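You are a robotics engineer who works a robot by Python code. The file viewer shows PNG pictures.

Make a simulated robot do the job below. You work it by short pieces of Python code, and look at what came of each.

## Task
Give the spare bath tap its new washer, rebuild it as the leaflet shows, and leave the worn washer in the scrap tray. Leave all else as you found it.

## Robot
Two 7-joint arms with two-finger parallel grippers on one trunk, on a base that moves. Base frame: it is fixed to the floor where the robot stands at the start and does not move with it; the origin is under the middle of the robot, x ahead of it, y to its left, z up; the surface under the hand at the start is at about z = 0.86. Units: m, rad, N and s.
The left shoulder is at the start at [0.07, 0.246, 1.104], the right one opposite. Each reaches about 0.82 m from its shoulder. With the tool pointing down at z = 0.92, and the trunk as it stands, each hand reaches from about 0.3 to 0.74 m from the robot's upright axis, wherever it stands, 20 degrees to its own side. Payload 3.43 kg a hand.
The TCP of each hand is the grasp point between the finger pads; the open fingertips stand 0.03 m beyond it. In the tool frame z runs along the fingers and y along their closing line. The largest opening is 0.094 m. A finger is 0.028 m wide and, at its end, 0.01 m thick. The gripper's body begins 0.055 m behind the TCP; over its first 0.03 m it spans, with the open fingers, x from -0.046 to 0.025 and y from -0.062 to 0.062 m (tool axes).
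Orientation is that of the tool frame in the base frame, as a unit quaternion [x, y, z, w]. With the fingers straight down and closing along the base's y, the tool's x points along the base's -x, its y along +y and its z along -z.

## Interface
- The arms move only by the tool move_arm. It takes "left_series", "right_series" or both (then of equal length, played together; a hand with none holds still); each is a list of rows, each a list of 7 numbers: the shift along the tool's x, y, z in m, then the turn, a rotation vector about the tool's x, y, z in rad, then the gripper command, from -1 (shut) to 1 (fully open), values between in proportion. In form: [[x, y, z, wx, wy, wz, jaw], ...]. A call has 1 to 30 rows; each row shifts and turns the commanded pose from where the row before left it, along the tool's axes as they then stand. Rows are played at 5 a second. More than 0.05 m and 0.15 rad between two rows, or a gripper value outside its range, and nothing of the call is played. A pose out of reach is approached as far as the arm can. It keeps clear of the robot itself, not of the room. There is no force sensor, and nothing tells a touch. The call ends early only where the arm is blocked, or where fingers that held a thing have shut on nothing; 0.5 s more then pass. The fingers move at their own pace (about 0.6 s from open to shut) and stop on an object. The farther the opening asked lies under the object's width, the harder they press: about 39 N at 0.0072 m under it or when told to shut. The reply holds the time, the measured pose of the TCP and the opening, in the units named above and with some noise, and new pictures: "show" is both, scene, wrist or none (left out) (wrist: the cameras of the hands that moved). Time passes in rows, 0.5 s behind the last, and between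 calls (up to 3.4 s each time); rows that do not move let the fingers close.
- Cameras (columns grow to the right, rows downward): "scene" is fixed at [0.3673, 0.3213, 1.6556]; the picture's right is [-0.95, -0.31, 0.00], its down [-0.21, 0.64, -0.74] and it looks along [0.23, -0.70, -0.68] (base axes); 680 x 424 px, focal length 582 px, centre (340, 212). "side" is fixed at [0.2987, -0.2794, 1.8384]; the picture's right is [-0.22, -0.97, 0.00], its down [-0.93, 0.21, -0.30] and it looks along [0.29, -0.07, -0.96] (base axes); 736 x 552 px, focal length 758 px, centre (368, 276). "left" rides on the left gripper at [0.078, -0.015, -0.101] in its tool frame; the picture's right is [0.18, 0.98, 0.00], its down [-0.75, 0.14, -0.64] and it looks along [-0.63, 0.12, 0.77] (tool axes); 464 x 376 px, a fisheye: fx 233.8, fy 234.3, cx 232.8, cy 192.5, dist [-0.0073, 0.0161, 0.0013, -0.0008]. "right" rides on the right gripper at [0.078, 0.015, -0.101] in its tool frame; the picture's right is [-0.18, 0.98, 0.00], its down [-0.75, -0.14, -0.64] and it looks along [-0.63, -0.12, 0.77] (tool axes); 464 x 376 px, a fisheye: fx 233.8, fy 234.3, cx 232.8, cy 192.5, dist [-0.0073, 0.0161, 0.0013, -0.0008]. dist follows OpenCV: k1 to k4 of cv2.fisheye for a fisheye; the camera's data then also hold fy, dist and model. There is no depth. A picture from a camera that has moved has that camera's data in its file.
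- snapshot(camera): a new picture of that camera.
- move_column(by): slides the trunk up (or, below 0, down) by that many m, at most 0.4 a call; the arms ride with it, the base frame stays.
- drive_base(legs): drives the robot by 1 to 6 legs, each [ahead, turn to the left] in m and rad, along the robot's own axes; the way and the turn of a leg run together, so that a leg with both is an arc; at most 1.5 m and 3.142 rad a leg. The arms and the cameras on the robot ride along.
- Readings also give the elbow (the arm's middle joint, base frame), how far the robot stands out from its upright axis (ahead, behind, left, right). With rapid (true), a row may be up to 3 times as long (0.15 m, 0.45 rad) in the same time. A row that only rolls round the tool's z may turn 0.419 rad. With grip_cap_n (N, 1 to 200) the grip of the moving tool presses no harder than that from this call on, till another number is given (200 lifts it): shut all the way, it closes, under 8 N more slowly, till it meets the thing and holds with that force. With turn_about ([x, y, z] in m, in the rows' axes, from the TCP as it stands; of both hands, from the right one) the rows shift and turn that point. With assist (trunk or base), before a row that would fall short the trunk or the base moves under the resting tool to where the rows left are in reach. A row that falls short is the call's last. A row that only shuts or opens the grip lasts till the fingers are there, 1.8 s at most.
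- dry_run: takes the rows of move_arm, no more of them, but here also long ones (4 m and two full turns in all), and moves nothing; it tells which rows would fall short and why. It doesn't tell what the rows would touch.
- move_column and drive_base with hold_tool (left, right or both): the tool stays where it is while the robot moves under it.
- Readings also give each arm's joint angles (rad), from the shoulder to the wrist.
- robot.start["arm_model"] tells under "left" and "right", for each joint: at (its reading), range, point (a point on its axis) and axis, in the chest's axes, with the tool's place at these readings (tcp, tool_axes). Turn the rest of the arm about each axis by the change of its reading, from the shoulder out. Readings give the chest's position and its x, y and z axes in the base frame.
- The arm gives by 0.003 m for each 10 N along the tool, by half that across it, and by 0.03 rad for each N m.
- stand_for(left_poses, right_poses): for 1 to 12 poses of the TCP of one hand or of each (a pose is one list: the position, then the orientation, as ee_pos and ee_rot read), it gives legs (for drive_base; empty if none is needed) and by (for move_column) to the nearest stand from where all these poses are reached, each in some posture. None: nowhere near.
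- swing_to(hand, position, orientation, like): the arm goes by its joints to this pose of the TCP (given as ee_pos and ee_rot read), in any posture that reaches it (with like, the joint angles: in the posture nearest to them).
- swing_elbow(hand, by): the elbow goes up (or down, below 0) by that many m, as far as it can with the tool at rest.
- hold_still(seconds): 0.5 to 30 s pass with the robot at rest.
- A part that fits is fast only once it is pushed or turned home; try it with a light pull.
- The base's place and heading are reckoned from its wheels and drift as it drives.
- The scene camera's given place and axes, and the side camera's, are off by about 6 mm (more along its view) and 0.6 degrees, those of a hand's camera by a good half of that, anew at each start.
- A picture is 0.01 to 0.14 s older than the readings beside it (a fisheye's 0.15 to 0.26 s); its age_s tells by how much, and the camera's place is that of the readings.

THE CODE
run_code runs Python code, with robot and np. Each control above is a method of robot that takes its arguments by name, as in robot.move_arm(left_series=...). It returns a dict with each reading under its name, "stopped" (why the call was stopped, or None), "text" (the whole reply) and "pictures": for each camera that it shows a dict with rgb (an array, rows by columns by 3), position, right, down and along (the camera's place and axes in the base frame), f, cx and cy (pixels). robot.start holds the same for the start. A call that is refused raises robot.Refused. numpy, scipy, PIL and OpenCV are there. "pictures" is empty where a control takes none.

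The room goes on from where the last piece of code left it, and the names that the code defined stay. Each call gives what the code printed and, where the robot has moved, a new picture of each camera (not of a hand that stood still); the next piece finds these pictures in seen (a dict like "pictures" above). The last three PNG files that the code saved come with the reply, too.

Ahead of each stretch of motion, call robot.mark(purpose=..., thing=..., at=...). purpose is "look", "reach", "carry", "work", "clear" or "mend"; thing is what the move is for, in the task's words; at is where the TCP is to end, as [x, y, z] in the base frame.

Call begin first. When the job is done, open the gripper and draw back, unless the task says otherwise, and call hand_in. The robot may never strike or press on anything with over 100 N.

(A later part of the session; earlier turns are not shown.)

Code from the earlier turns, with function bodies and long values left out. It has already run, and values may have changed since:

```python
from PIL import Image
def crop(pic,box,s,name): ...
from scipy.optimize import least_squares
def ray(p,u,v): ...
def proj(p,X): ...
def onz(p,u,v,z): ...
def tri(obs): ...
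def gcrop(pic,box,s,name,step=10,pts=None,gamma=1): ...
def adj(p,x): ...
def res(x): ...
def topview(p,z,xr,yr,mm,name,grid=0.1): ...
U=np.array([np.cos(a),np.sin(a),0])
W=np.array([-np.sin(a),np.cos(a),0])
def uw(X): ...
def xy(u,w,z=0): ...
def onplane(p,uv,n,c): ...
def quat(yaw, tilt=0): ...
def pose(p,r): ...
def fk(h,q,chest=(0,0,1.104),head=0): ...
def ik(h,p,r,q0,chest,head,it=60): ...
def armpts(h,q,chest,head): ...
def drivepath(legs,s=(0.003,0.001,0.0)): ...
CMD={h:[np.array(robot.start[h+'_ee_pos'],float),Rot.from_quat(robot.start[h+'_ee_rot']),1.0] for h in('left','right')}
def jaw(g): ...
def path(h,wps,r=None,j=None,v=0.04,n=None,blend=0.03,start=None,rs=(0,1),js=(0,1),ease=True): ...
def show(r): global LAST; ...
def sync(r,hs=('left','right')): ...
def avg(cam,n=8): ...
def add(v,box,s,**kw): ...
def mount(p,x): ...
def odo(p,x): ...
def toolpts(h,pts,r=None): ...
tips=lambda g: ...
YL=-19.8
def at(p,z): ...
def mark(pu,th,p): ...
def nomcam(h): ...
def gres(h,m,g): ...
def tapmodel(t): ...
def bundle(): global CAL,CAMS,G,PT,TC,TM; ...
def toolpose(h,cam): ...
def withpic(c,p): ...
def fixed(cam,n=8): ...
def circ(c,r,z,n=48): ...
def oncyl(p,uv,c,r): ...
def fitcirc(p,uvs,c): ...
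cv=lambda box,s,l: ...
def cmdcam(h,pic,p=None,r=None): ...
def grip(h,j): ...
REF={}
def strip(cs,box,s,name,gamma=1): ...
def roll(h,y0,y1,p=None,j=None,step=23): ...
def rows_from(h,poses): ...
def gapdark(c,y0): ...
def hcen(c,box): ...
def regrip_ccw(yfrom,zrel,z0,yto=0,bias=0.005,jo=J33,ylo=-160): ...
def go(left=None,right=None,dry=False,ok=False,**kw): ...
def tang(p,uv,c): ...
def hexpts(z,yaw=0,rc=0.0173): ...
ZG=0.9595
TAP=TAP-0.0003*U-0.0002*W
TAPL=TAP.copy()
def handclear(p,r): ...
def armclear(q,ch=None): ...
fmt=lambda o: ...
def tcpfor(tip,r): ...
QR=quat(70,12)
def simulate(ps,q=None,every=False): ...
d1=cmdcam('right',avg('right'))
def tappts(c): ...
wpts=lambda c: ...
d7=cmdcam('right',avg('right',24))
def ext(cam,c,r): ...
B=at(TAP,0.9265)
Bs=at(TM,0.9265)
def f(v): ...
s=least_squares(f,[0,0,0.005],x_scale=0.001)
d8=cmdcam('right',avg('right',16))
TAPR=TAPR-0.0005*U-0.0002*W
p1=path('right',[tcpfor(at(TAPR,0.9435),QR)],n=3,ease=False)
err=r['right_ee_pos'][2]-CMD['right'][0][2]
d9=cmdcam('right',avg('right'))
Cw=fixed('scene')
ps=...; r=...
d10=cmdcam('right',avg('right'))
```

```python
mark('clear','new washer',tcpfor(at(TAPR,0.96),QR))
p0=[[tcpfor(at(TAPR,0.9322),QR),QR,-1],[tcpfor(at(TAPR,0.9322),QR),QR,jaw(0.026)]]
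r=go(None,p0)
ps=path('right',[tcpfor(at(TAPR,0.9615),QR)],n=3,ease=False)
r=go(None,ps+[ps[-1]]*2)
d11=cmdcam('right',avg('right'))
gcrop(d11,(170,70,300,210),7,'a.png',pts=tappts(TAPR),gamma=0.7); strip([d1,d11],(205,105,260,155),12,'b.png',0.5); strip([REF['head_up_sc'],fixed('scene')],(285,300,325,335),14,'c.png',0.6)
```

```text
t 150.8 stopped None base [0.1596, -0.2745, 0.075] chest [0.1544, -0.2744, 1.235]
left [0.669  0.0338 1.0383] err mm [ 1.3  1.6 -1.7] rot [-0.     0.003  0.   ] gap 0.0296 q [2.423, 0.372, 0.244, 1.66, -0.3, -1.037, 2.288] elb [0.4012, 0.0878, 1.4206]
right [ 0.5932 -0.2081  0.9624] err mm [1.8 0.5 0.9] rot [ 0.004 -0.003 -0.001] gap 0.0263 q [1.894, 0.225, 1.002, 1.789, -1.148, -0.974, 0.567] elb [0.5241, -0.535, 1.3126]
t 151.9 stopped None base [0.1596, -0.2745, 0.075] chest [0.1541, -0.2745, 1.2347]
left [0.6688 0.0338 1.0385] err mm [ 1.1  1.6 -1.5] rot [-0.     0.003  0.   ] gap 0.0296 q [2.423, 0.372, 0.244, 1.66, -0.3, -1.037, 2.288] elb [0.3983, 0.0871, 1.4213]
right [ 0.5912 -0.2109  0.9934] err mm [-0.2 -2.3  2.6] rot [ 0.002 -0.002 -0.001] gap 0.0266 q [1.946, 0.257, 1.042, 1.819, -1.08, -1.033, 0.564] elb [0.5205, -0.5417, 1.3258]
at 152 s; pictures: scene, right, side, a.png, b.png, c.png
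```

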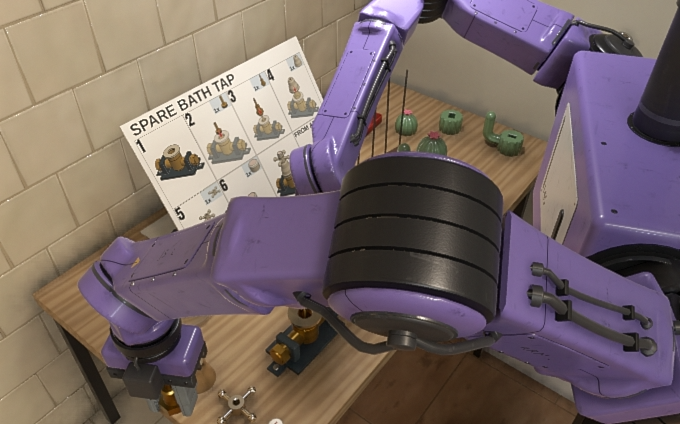

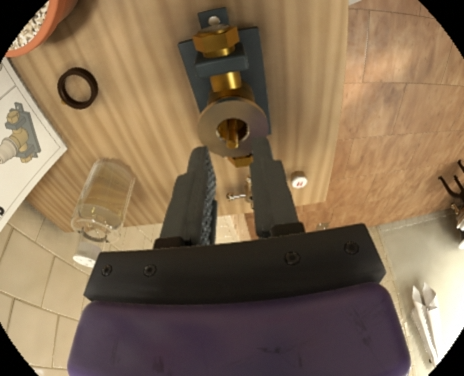

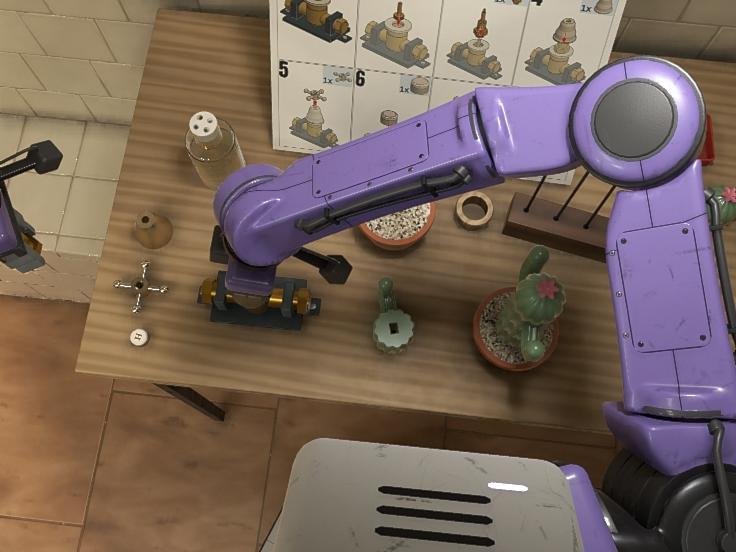

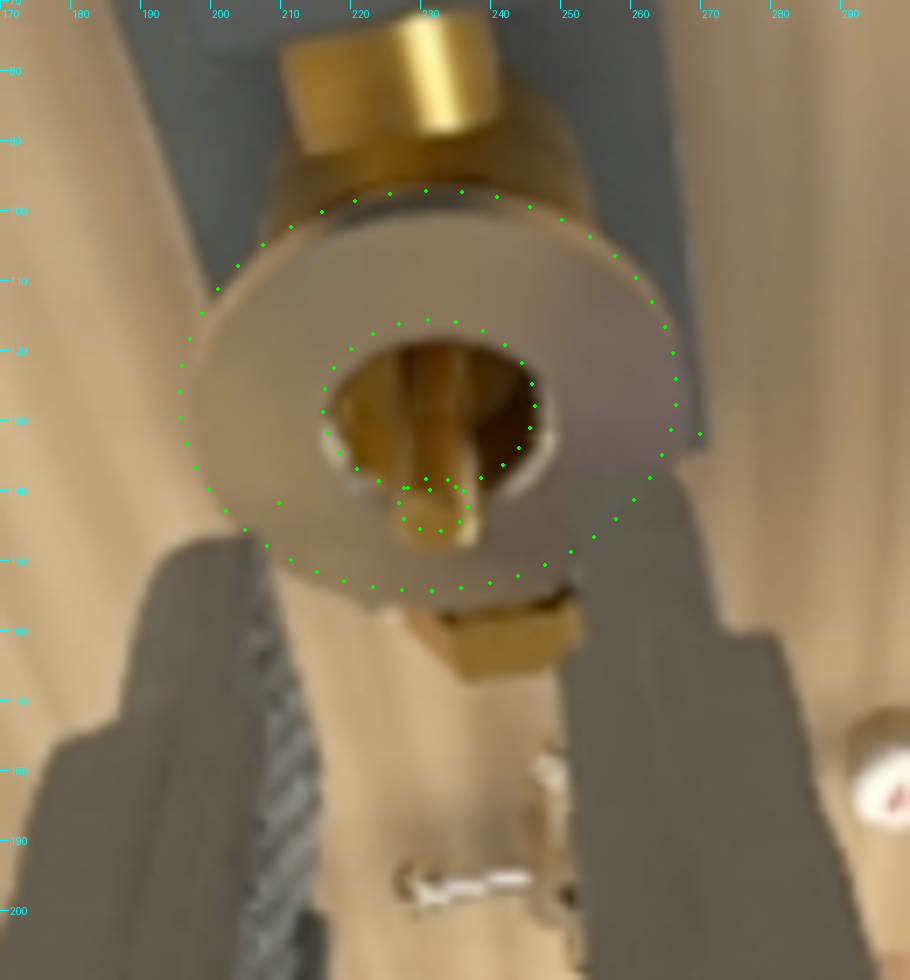

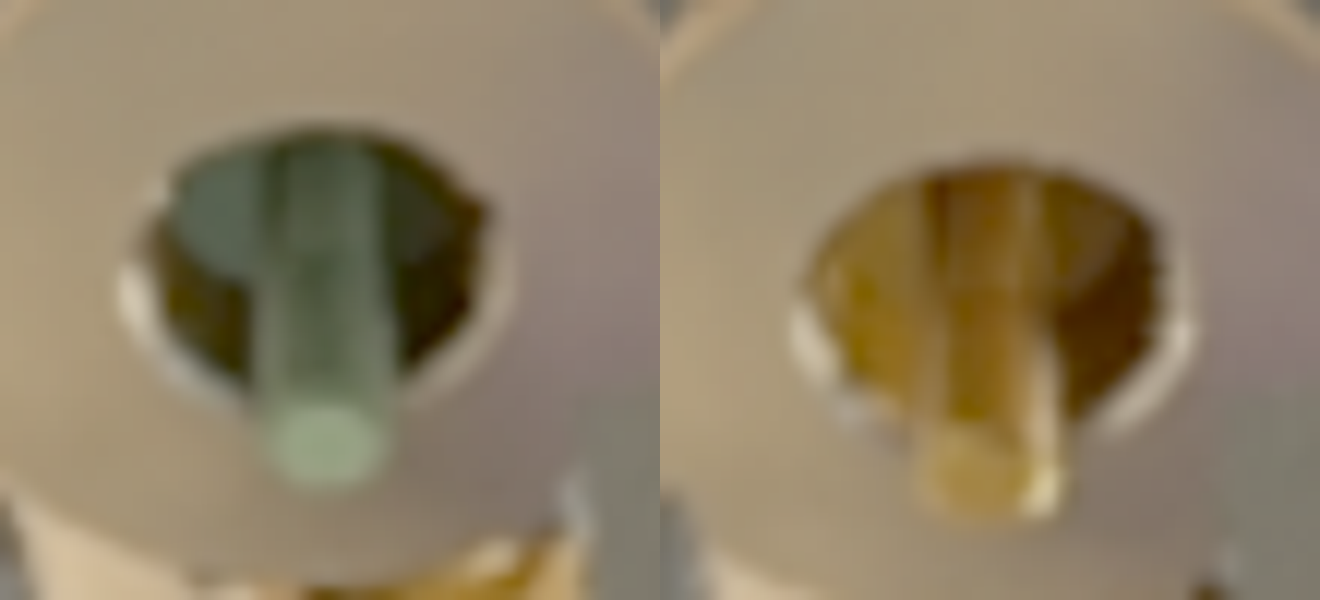

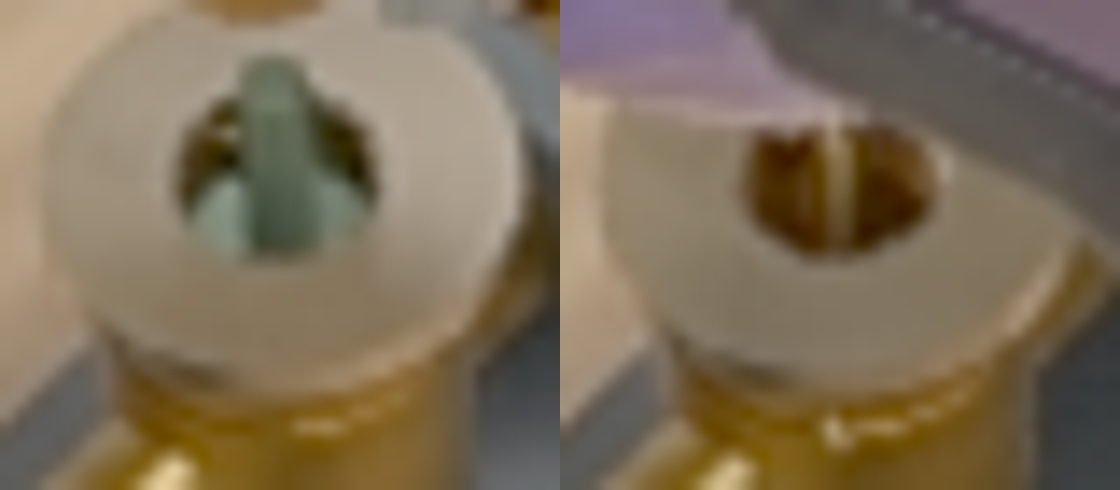

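```python
PARK=np.array([0.53,-0.43,1.19])
pr=path('right',[tcpfor(at(TAPR,1.07),QR),PARK],QR,1,blend=0.06,n=9,js=(0.3,0.9))
pl=[CMD['left']]*3+path('left',[at(TAPL,1.04),at(TAPL,1.005)],n=9,blend=0.025)
pl=pl+[pl[-1]]
simulate(pr); r=go(pl,pr,dry=True)
if 'every row' in r['text']:
    mark('carry','headgear of the spare bath tap',at(TAPL,0.965))
    r=go(pl,pr)
    e1=cmdcam('left',avg('left')); Ce1=fixed('scene',16)
    strip([REF['head_up'],e1],(170,40,300,200),5,'a.png'); strip([REF['head_up_sc'],Ce1],(275,265,335,335),11,'b.png')
```

```text
hand rods 0.142 cact 0.114 post 0.114 leaf 0.216 | arm rods 0.232 cact 0.216 post 0.224 leaf 0.351 | q [ 2.51  1.15  1.08  2.3  -0.52 -1.71  0.45] elbow [ 0.3565 -0.7604  1.3414]
13 rows: every row is in reach
t 155.1 stopped None base [0.1596, -0.2745, 0.075] chest [0.154, -0.2749, 1.2348]
left [ 0.5927 -0.1997  1.0078] err mm [0.8 2.7 2.8] rot [-0.     0.003  0.   ] gap 0.0296 q [2.45, -0.11, 0.524, 1.841, -0.192, -0.792, 2.674] elb [0.4126, -0.0523, 1.4387]
right [ 0.5276 -0.4302  1.1881] err mm [-2.4 -0.2 -1.9] rot [-0.001 -0.002 -0.001] gap 0.0939 q [2.515, 1.152, 1.077, 2.313, -0.522, -1.698, 0.454] elb [0.3562, -0.7635, 1.3428]
at 155 s; pictures: scene, right, left, side, a.png, b.png
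```

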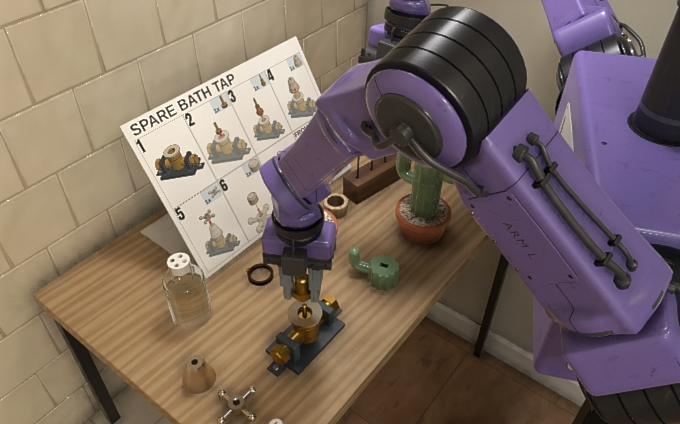

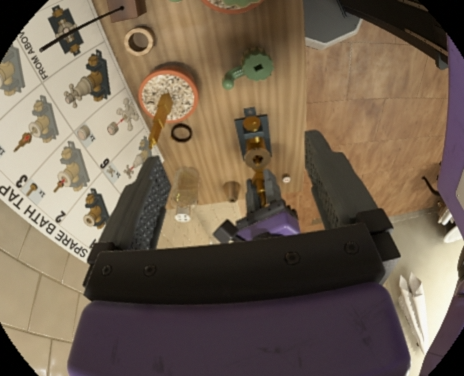

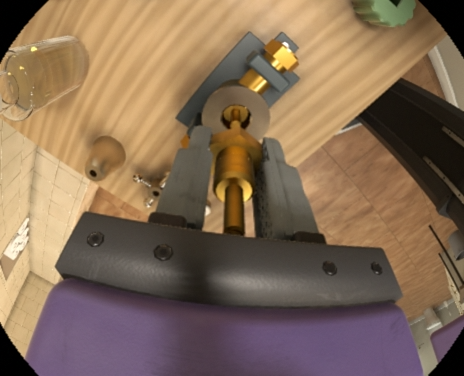

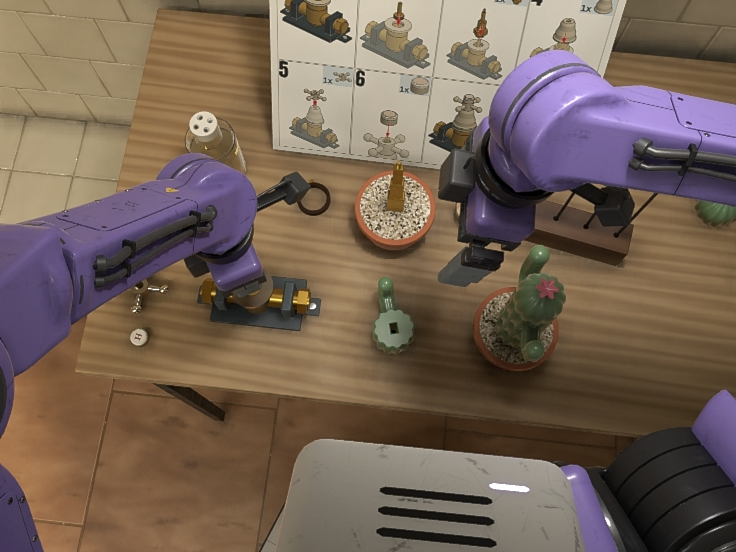

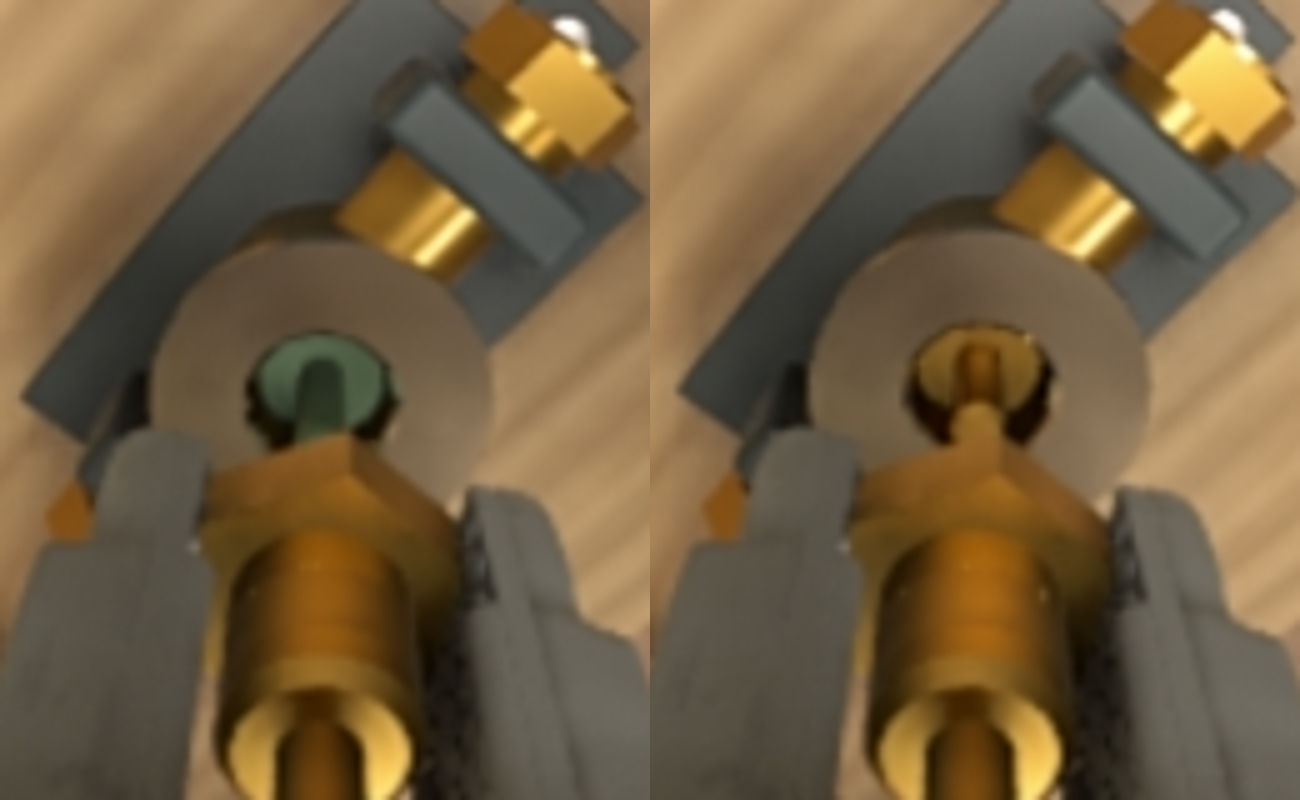

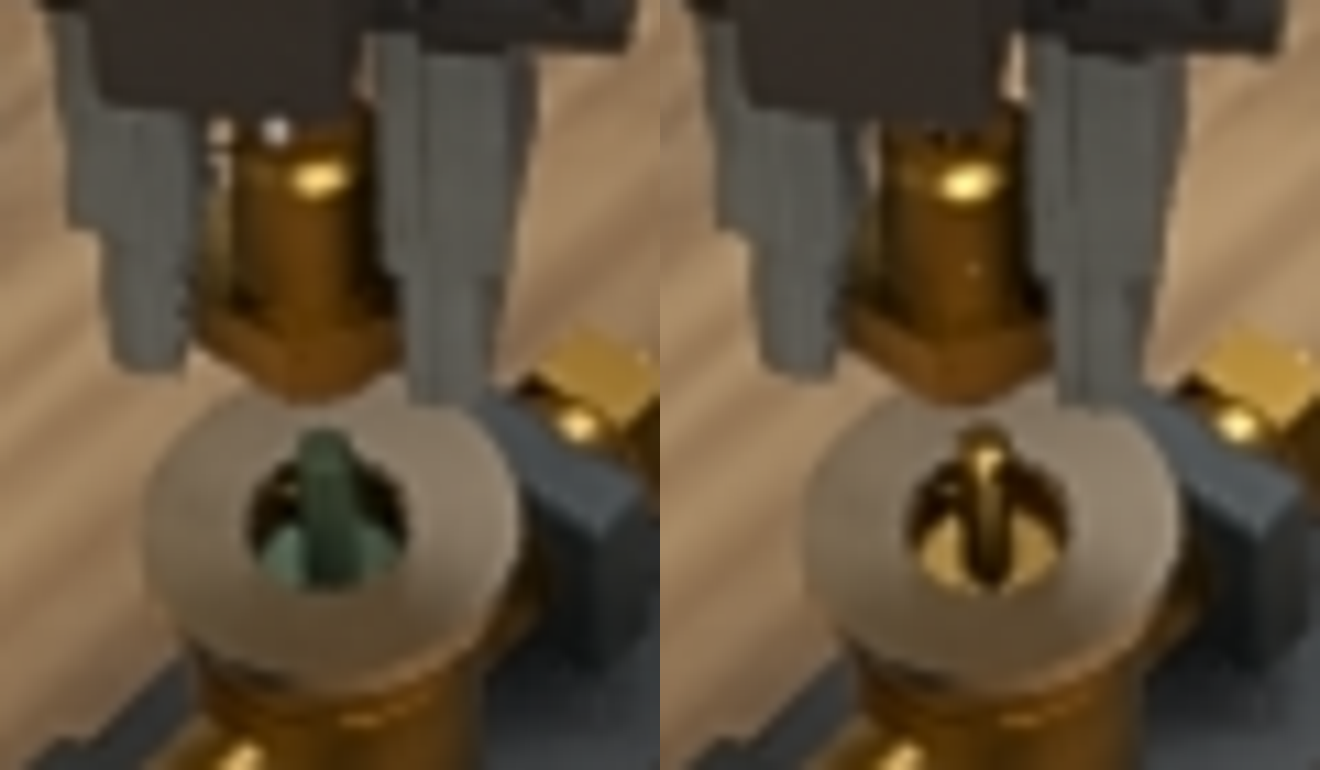

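```python
from scipy import ndimage as ndi
def shift(a,b,box,rng=6):
    f=lambda c:(lambda g:ndi.gaussian_filter(g,0.7)-ndi.gaussian_filter(g,2.5))(np.log(c['rgb'].astype(float).mean(2)+12))
    A,B=f(a),f(b); Y,X=np.mgrid[box[1]:box[3],box[0]:box[2]]; t=A[Y,X].ravel()
    sc=lambda d:-np.corrcoef(t,ndi.map_coordinates(B,[Y.ravel()+d[1],X.ravel()+d[0]],order=1))[0,1]
    g=[(dx,dy) for dx in range(-rng,rng+1) for dy in range(-rng,rng+1)]; d0=min(g,key=sc)
    Bs=ndi.spline_filter(B); sc3=lambda d:-np.corrcoef(t,ndi.map_coordinates(Bs,[Y.ravel()+d[1],X.ravel()+d[0]],order=3,prefilter=False))[0,1]
    from scipy.optimize import minimize
    s=minimize(sc3,np.array(d0,float),method='Nelder-Mead',options=dict(initial_simplex=np.array(d0)+np.array([[0,0],[.5,0],[0,.5]]),xatol=0.02)); return s.x,-s.fun
def handoff(dl,ds,cam,Xl,Xs):
    f=lambda d:np.r_[proj(cam,Xl-d)-proj(cam,Xl)-dl,proj(CAMS['C'],Xs+d)-proj(CAMS['C'],Xs)-ds]
    s=least_squares(f,np.zeros(3),x_scale=0.001); return s.x,s.fun
a1=shift(REF['head_up'],e1,(195,84,275,104)); a2=shift(REF['head_up'],e1,(196,104,216,124)); a3=shift(REF['head_up'],e1,(252,104,275,134)); b1=shift(REF['head_up_sc'],Ce1,(280,280,323,300))
print(a1,a2,a3,b1)
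print(handoff(a1[0],b1[0],e1,at(TAP,0.92),at(TM,0.98)))
```

```text
(array([ 1.5956, -1.7677]), np.float64(0.9655489083182481)) (array([ 1.6321, -1.2072]), np.float64(0.9834335135775832)) (array([ 1.4673, -1.7273]), np.float64(0.9205514013197801)) (array([-0.9207,  0.3435]), np.float64(0.9621358218197082))
(array([0.0008, 0.0016, 0.0008]), array([ 0.0162, -0.0005,  0.0298, -0.0015]))
at 155 s; pictures: none, as the robot has not moved
```

```python
TAP=TAPL+np.array([-0.0004,-0.0016,0])
ps=path('left',[at(TAP,0.983)],n=3)
r=go(ps+[ps[-1]]*2)
e2=cmdcam('left',avg('left')); Ce2=fixed('scene',16)
def offvs(refl,refs,cur,curs,boxl,boxs,zl=0.9265,zs=0.96,rng=14):
    a=shift(refl,cur,boxl,rng); b=shift(refs,curs,boxs,rng); Xl=onz(refl,(boxl[0]+boxl[2])/2,(boxl[1]+boxl[3])/2,zl)
    d,f=handoff(a[0],b[0],refl,Xl,at(TM,zs)); print(a,b,'hand offset mm',(d*1000).round(2),f.round(2)); return d
offvs(REF['head_up'],REF['head_up_sc'],e2,Ce2,(215,84,255,112),(280,280,323,297),zs=0.985)
offvs(REF['head_free'],REF['head_free_sc'],e2,Ce2,(205,100,265,122),(282,297,322,312),zs=0.95)
strip([REF['head_free'],e2],(170,40,300,200),5,'a.png',0.7); strip([REF['head_free_sc'],Ce2],(275,275,335,335),11,'b.png',0.7)
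```

```text
t 156.2 stopped None base [0.1596, -0.2745, 0.075] chest [0.1541, -0.2746, 1.2348]
left [ 0.5928 -0.2021  0.9833] err mm [1.3 1.9 0.3] rot [-0.     0.003  0.   ] gap 0.0296 q [2.402, -0.148, 0.503, 1.826, -0.206, -0.733, 2.663] elb [0.4225, -0.0657, 1.4288]
right [ 0.5277 -0.4299  1.1881] err mm [-2.3  0.1 -1.9] rot [-0.001 -0.002 -0.001] gap 0.0939 q [2.515, 1.154, 1.077, 2.314, -0.522, -1.698, 0.454] elb [0.3562, -0.7635, 1.3428]
(array([0.824 , 9.2555]), np.float64(0.5327468395218932)) (array([0.6807, 9.1847]), np.float64(0.8918859421856029)) hand offset mm [  0.33  -0.02 -21.74] [-0.17  0.01 -0.38  0.02]
(array([-0.4198, -6.3903]), np.float64(0.8708354576107482)) (array([-0.1288, -6.1157]), np.float64(0.9070210138143427)) hand offset mm [-0.03 -0.49 14.15] [-0.02  0.   -0.05  0.  ]
at 156 s; pictures: scene, left, side, a.png, b.png
```

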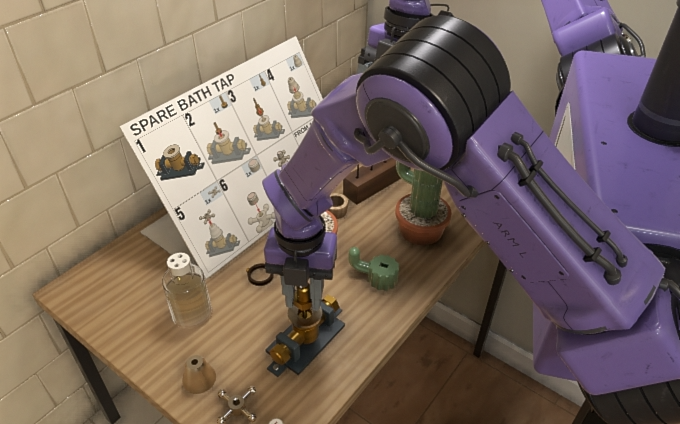

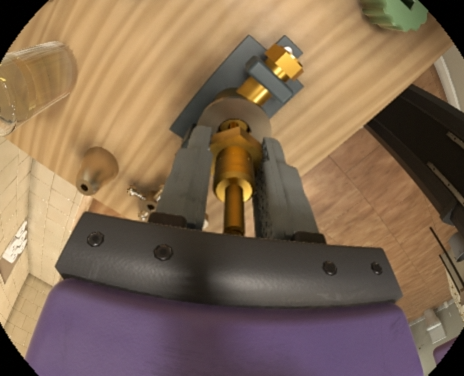

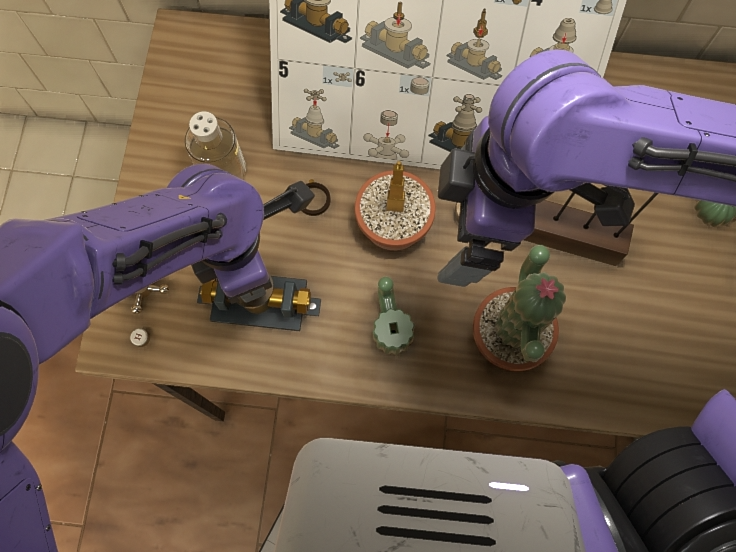

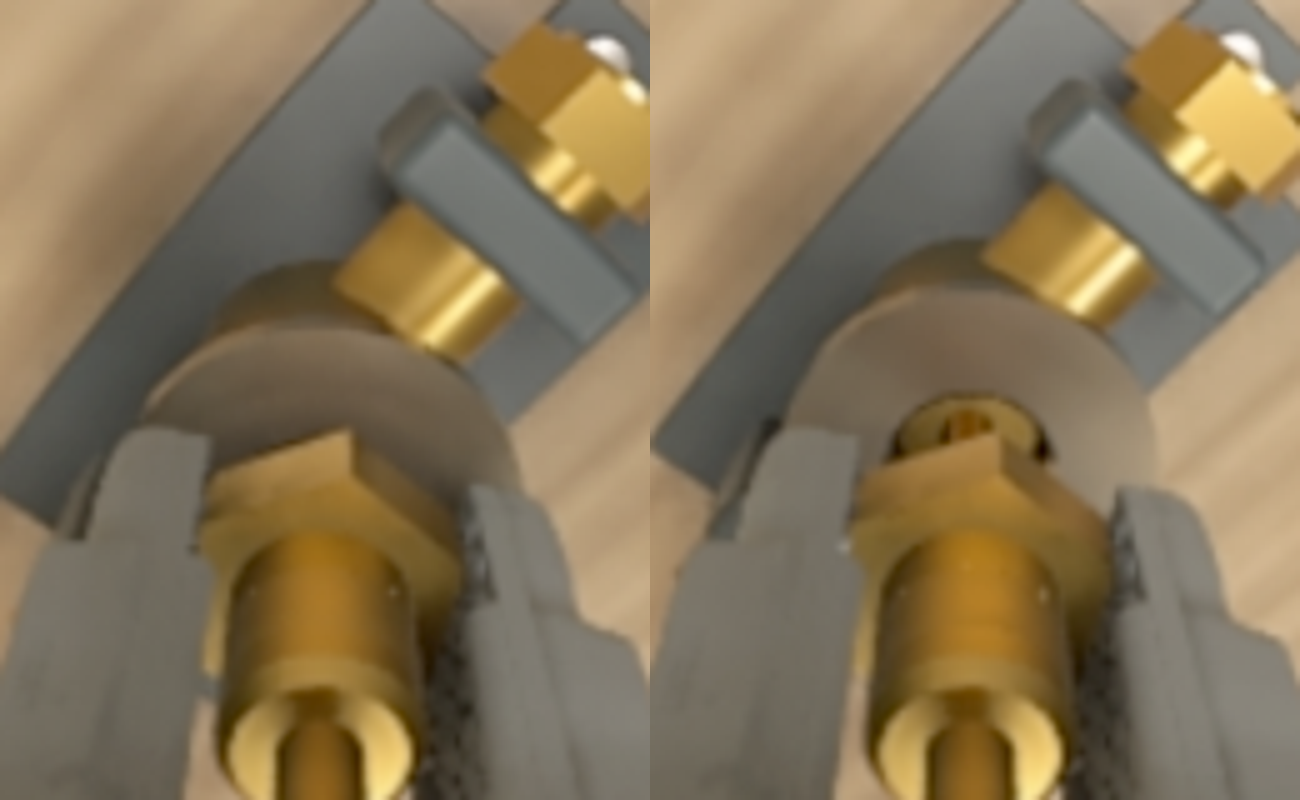

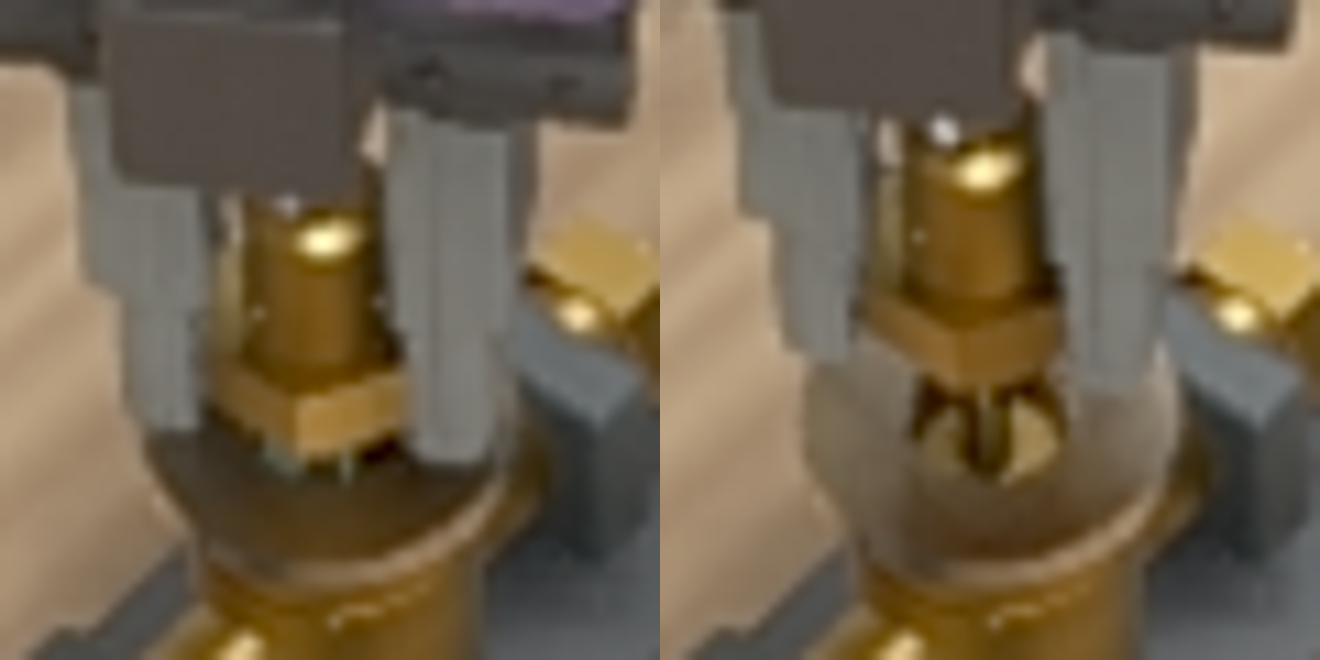

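```python
sc=fixed('scene',8); cl=avg('left',6); cr=avg('right',6)
gcrop(sc,(255,240,355,360),8,'a.png',gamma=0.8)
Image.fromarray(np.hstack([cl['rgb'],cr['rgb']])).resize((1856,752),Image.BICUBIC).save('b.png')
Image.fromarray(sc['rgb']).resize((1360,848),Image.BICUBIC).save('c.png')
```

```text
at 156 s; pictures: a.png, b.png, c.png
```

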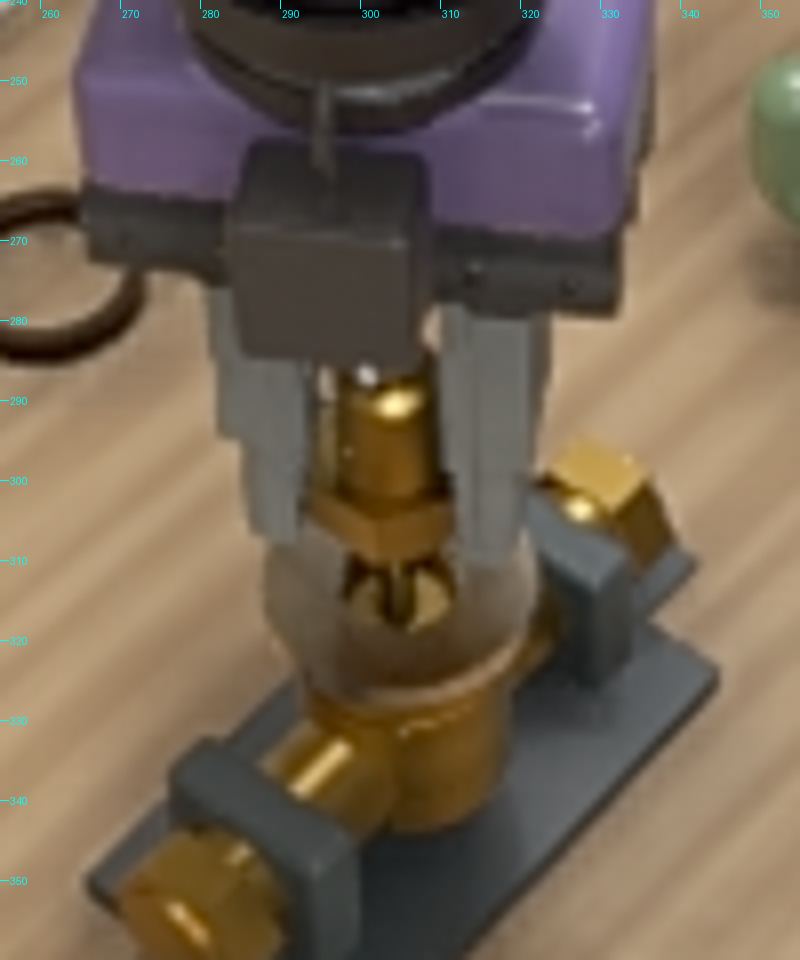

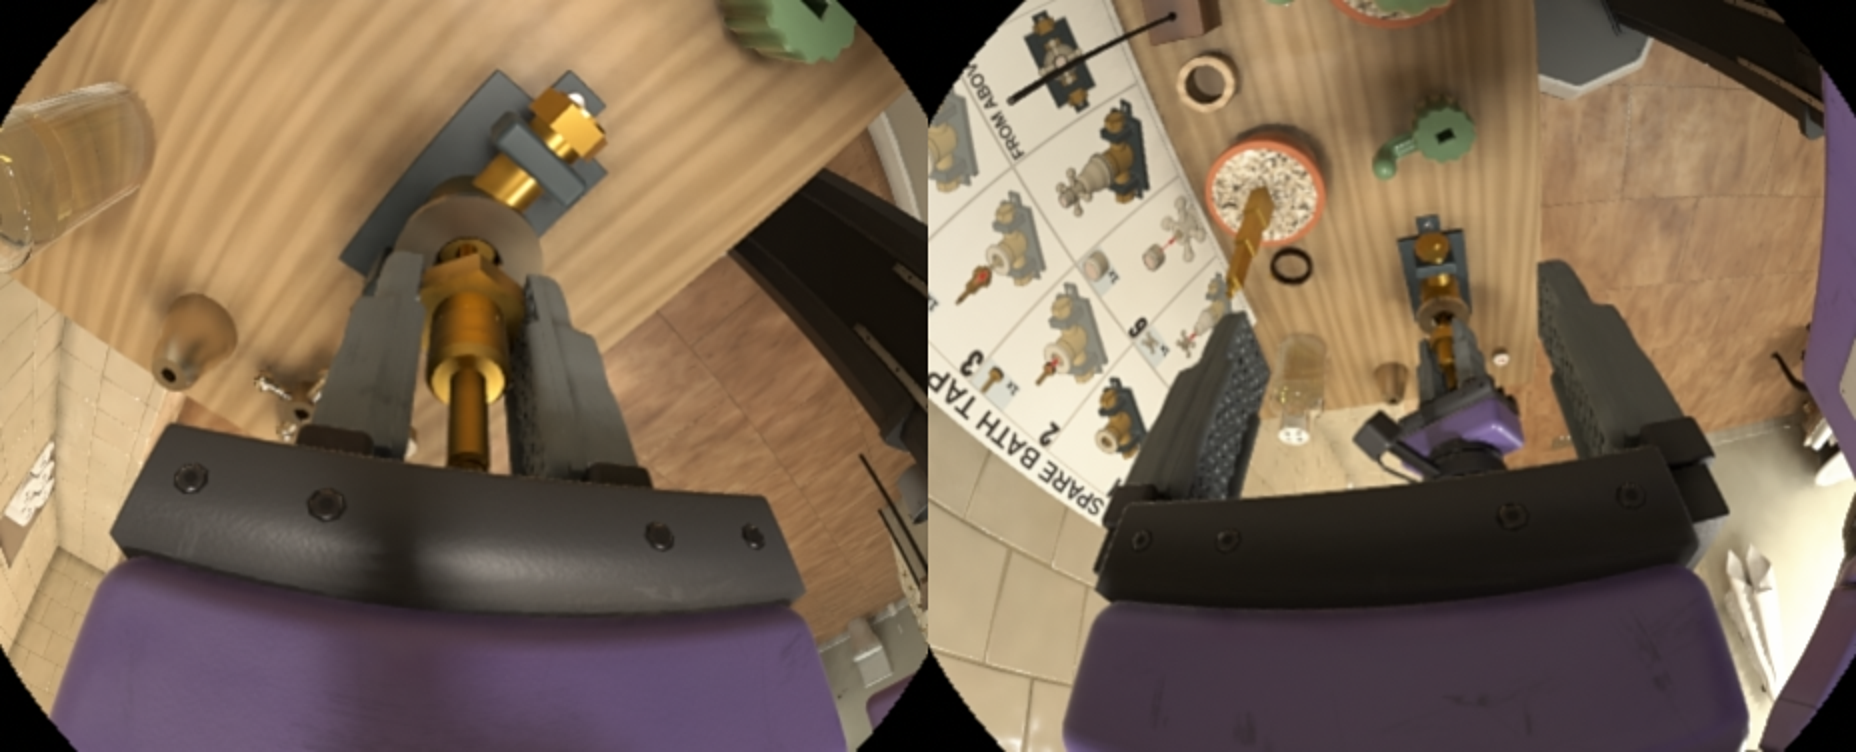

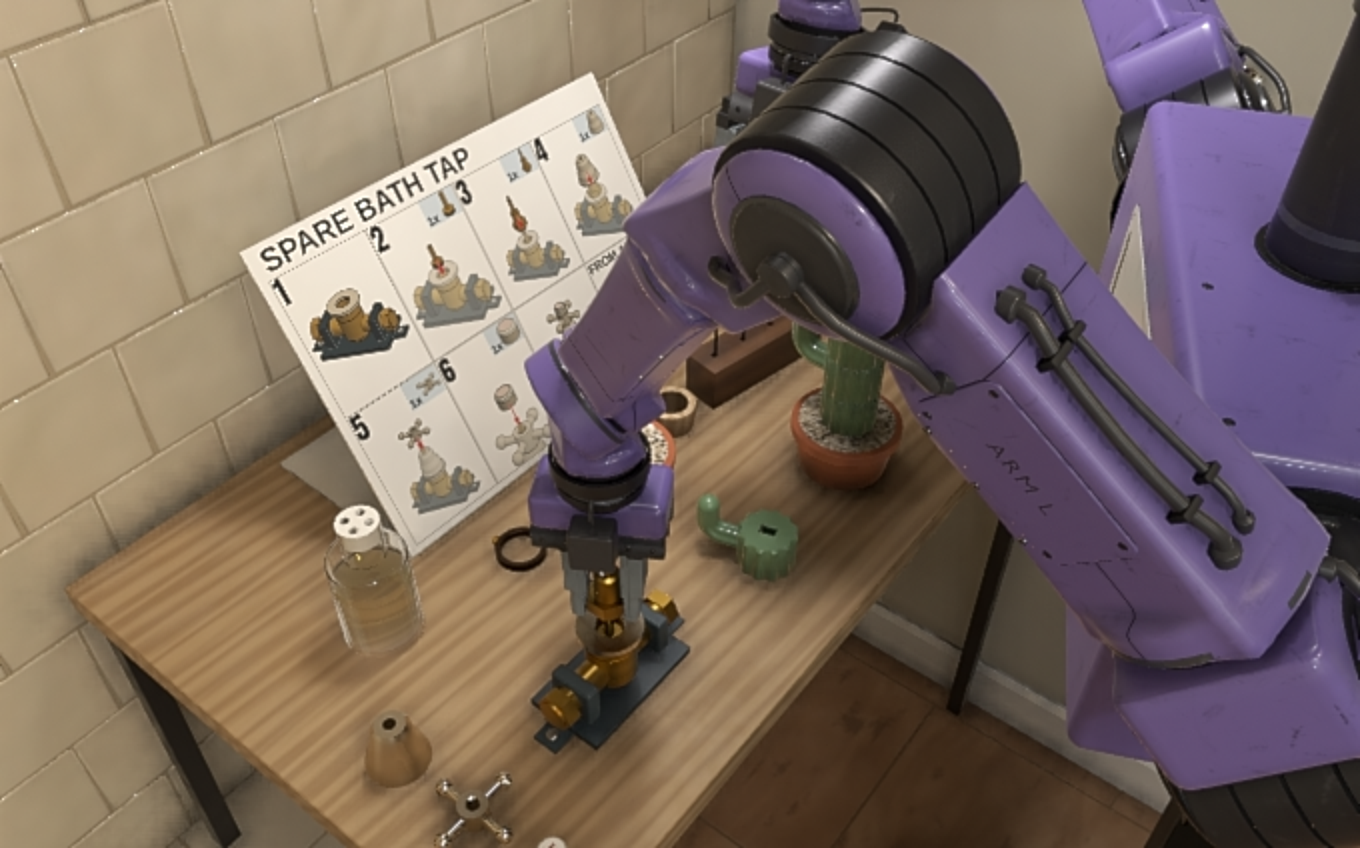

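```python
mark('carry','headgear',at(TAP,0.9615))
r=go(path('left',[at(TAP,0.970)],v=0.005))
lag=r['left_ee_pos'][2]-0.970
print('lag',lag)
if lag<0.0015:
    r=go(path('left',[at(TAP,0.9615)],v=0.004))
    print('z',r['left_ee_pos'])
sc=fixed('scene',8); cl=avg('left',6); cr=avg('right',6)
gcrop(sc,(255,240,355,360),8,'a.png',gamma=0.8)
gcrop(cl,(170,80,300,220),6,'b.png',gamma=0.8)
```

```text
t 157.4 stopped None base [0.1596, -0.2745, 0.075] chest [0.1542, -0.2747, 1.2348]
left [ 0.5931 -0.2039  0.9705] err mm [1.6 0.1 0.5] rot [-0.     0.003  0.   ] gap 0.0296 q [2.374, -0.168, 0.489, 1.817, -0.215, -0.703, 2.656] elb [0.4268, -0.0707, 1.4194]
right [ 0.5278 -0.4299  1.1881] err mm [-2.2  0.1 -1.9] rot [-0.001 -0.002 -0.001] gap 0.0939 q [2.515, 1.154, 1.077, 2.314, -0.522, -1.698, 0.454] elb [0.3562, -0.7635, 1.3428]
lag 0.000500000000000056
t 158.4 stopped None base [0.1596, -0.2745, 0.076] chest [0.1551, -0.2748, 1.2377]
left [ 0.5924 -0.2019  0.9649] err mm [0.9 2.1 3.4] rot [-0.002  0.001  0.   ] gap 0.0296 q [2.349, -0.166, 0.489, 1.812, -0.248, -0.689, 2.674] elb [0.431, -0.0714, 1.4163]
right [ 0.529  -0.4292  1.1886] err mm [-1.   0.8 -1.4] rot [-0.001 -0.002 -0.001] gap 0.0939 q [2.513, 1.154, 1.077, 2.314, -0.525, -1.696, 0.454] elb [0.3562, -0.7635, 1.3428]
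z [0.5924, -0.2019, 0.9649]
at 158 s; pictures: scene, left, side, a.png, b.png
```

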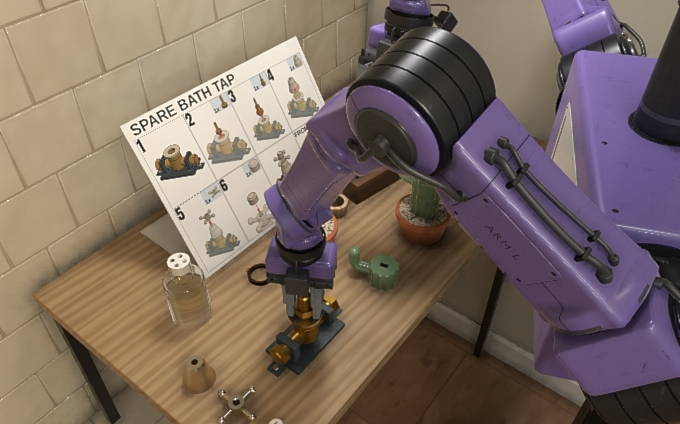

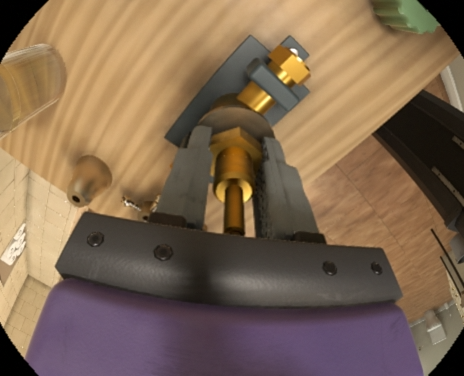

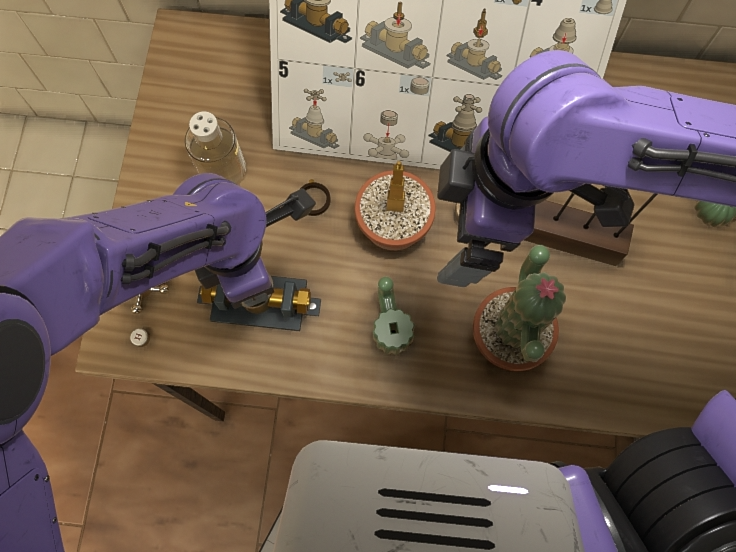

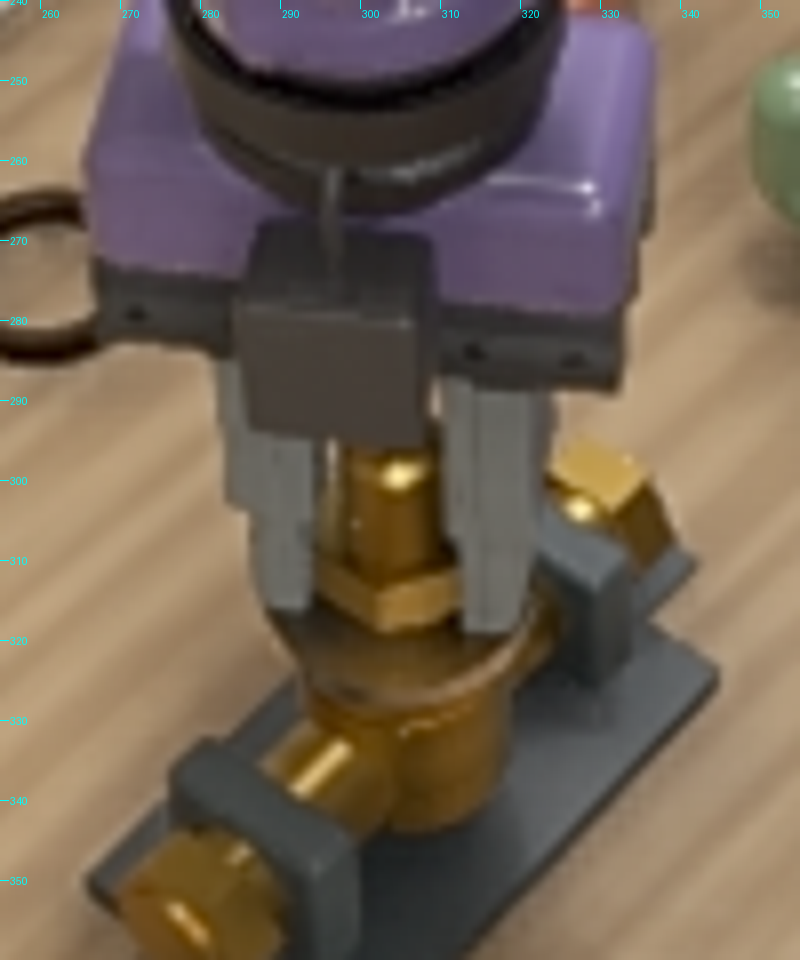

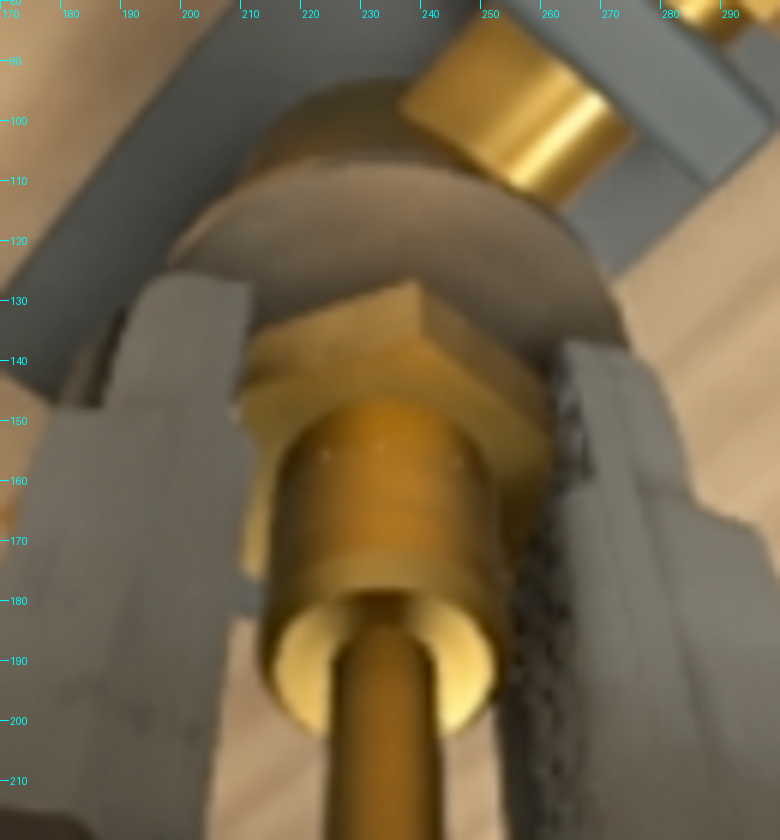

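```python
c_start=cl; sc_start=sc
TAP=TAPL.copy()
mark('work','headgear',at(TAP,ZG))
z=0.961
r=go([[at(TAP,z),quat(YL+112),-1]]+roll('left',112,-175,at(TAP,z),-1,step=19)+[[at(TAP,z),quat(YL-180),-1]])
cl=avg('left',6); cr=avg('right',6)
strip([REF['head'],cl],(170,80,300,220),6,'b.png',gamma=0.8)
```

```text
t 162.5 stopped None base [0.1596, -0.2745, 0.075] chest [0.1558, -0.2751, 1.2366]
left [ 0.5917 -0.2021  0.9627] err mm [-0.2  0.3  1.7] rot [-0.002 -0.002 -0.002] gap 0.0296 q [1.646, 0.452, 1.258, 1.813, -1.127, -1.524, -1.768] elb [0.4726, 0.095, 1.2464]
right [ 0.5281 -0.4301  1.1881] err mm [-1.9 -0.1 -1.9] rot [-0.001 -0.002 -0.001] gap 0.0939 q [2.489, 1.159, 1.101, 2.316, -0.527, -1.707, 0.463] elb [0.3548, -0.7619, 1.3399]
at 162 s; pictures: scene, left, side, b.png
```

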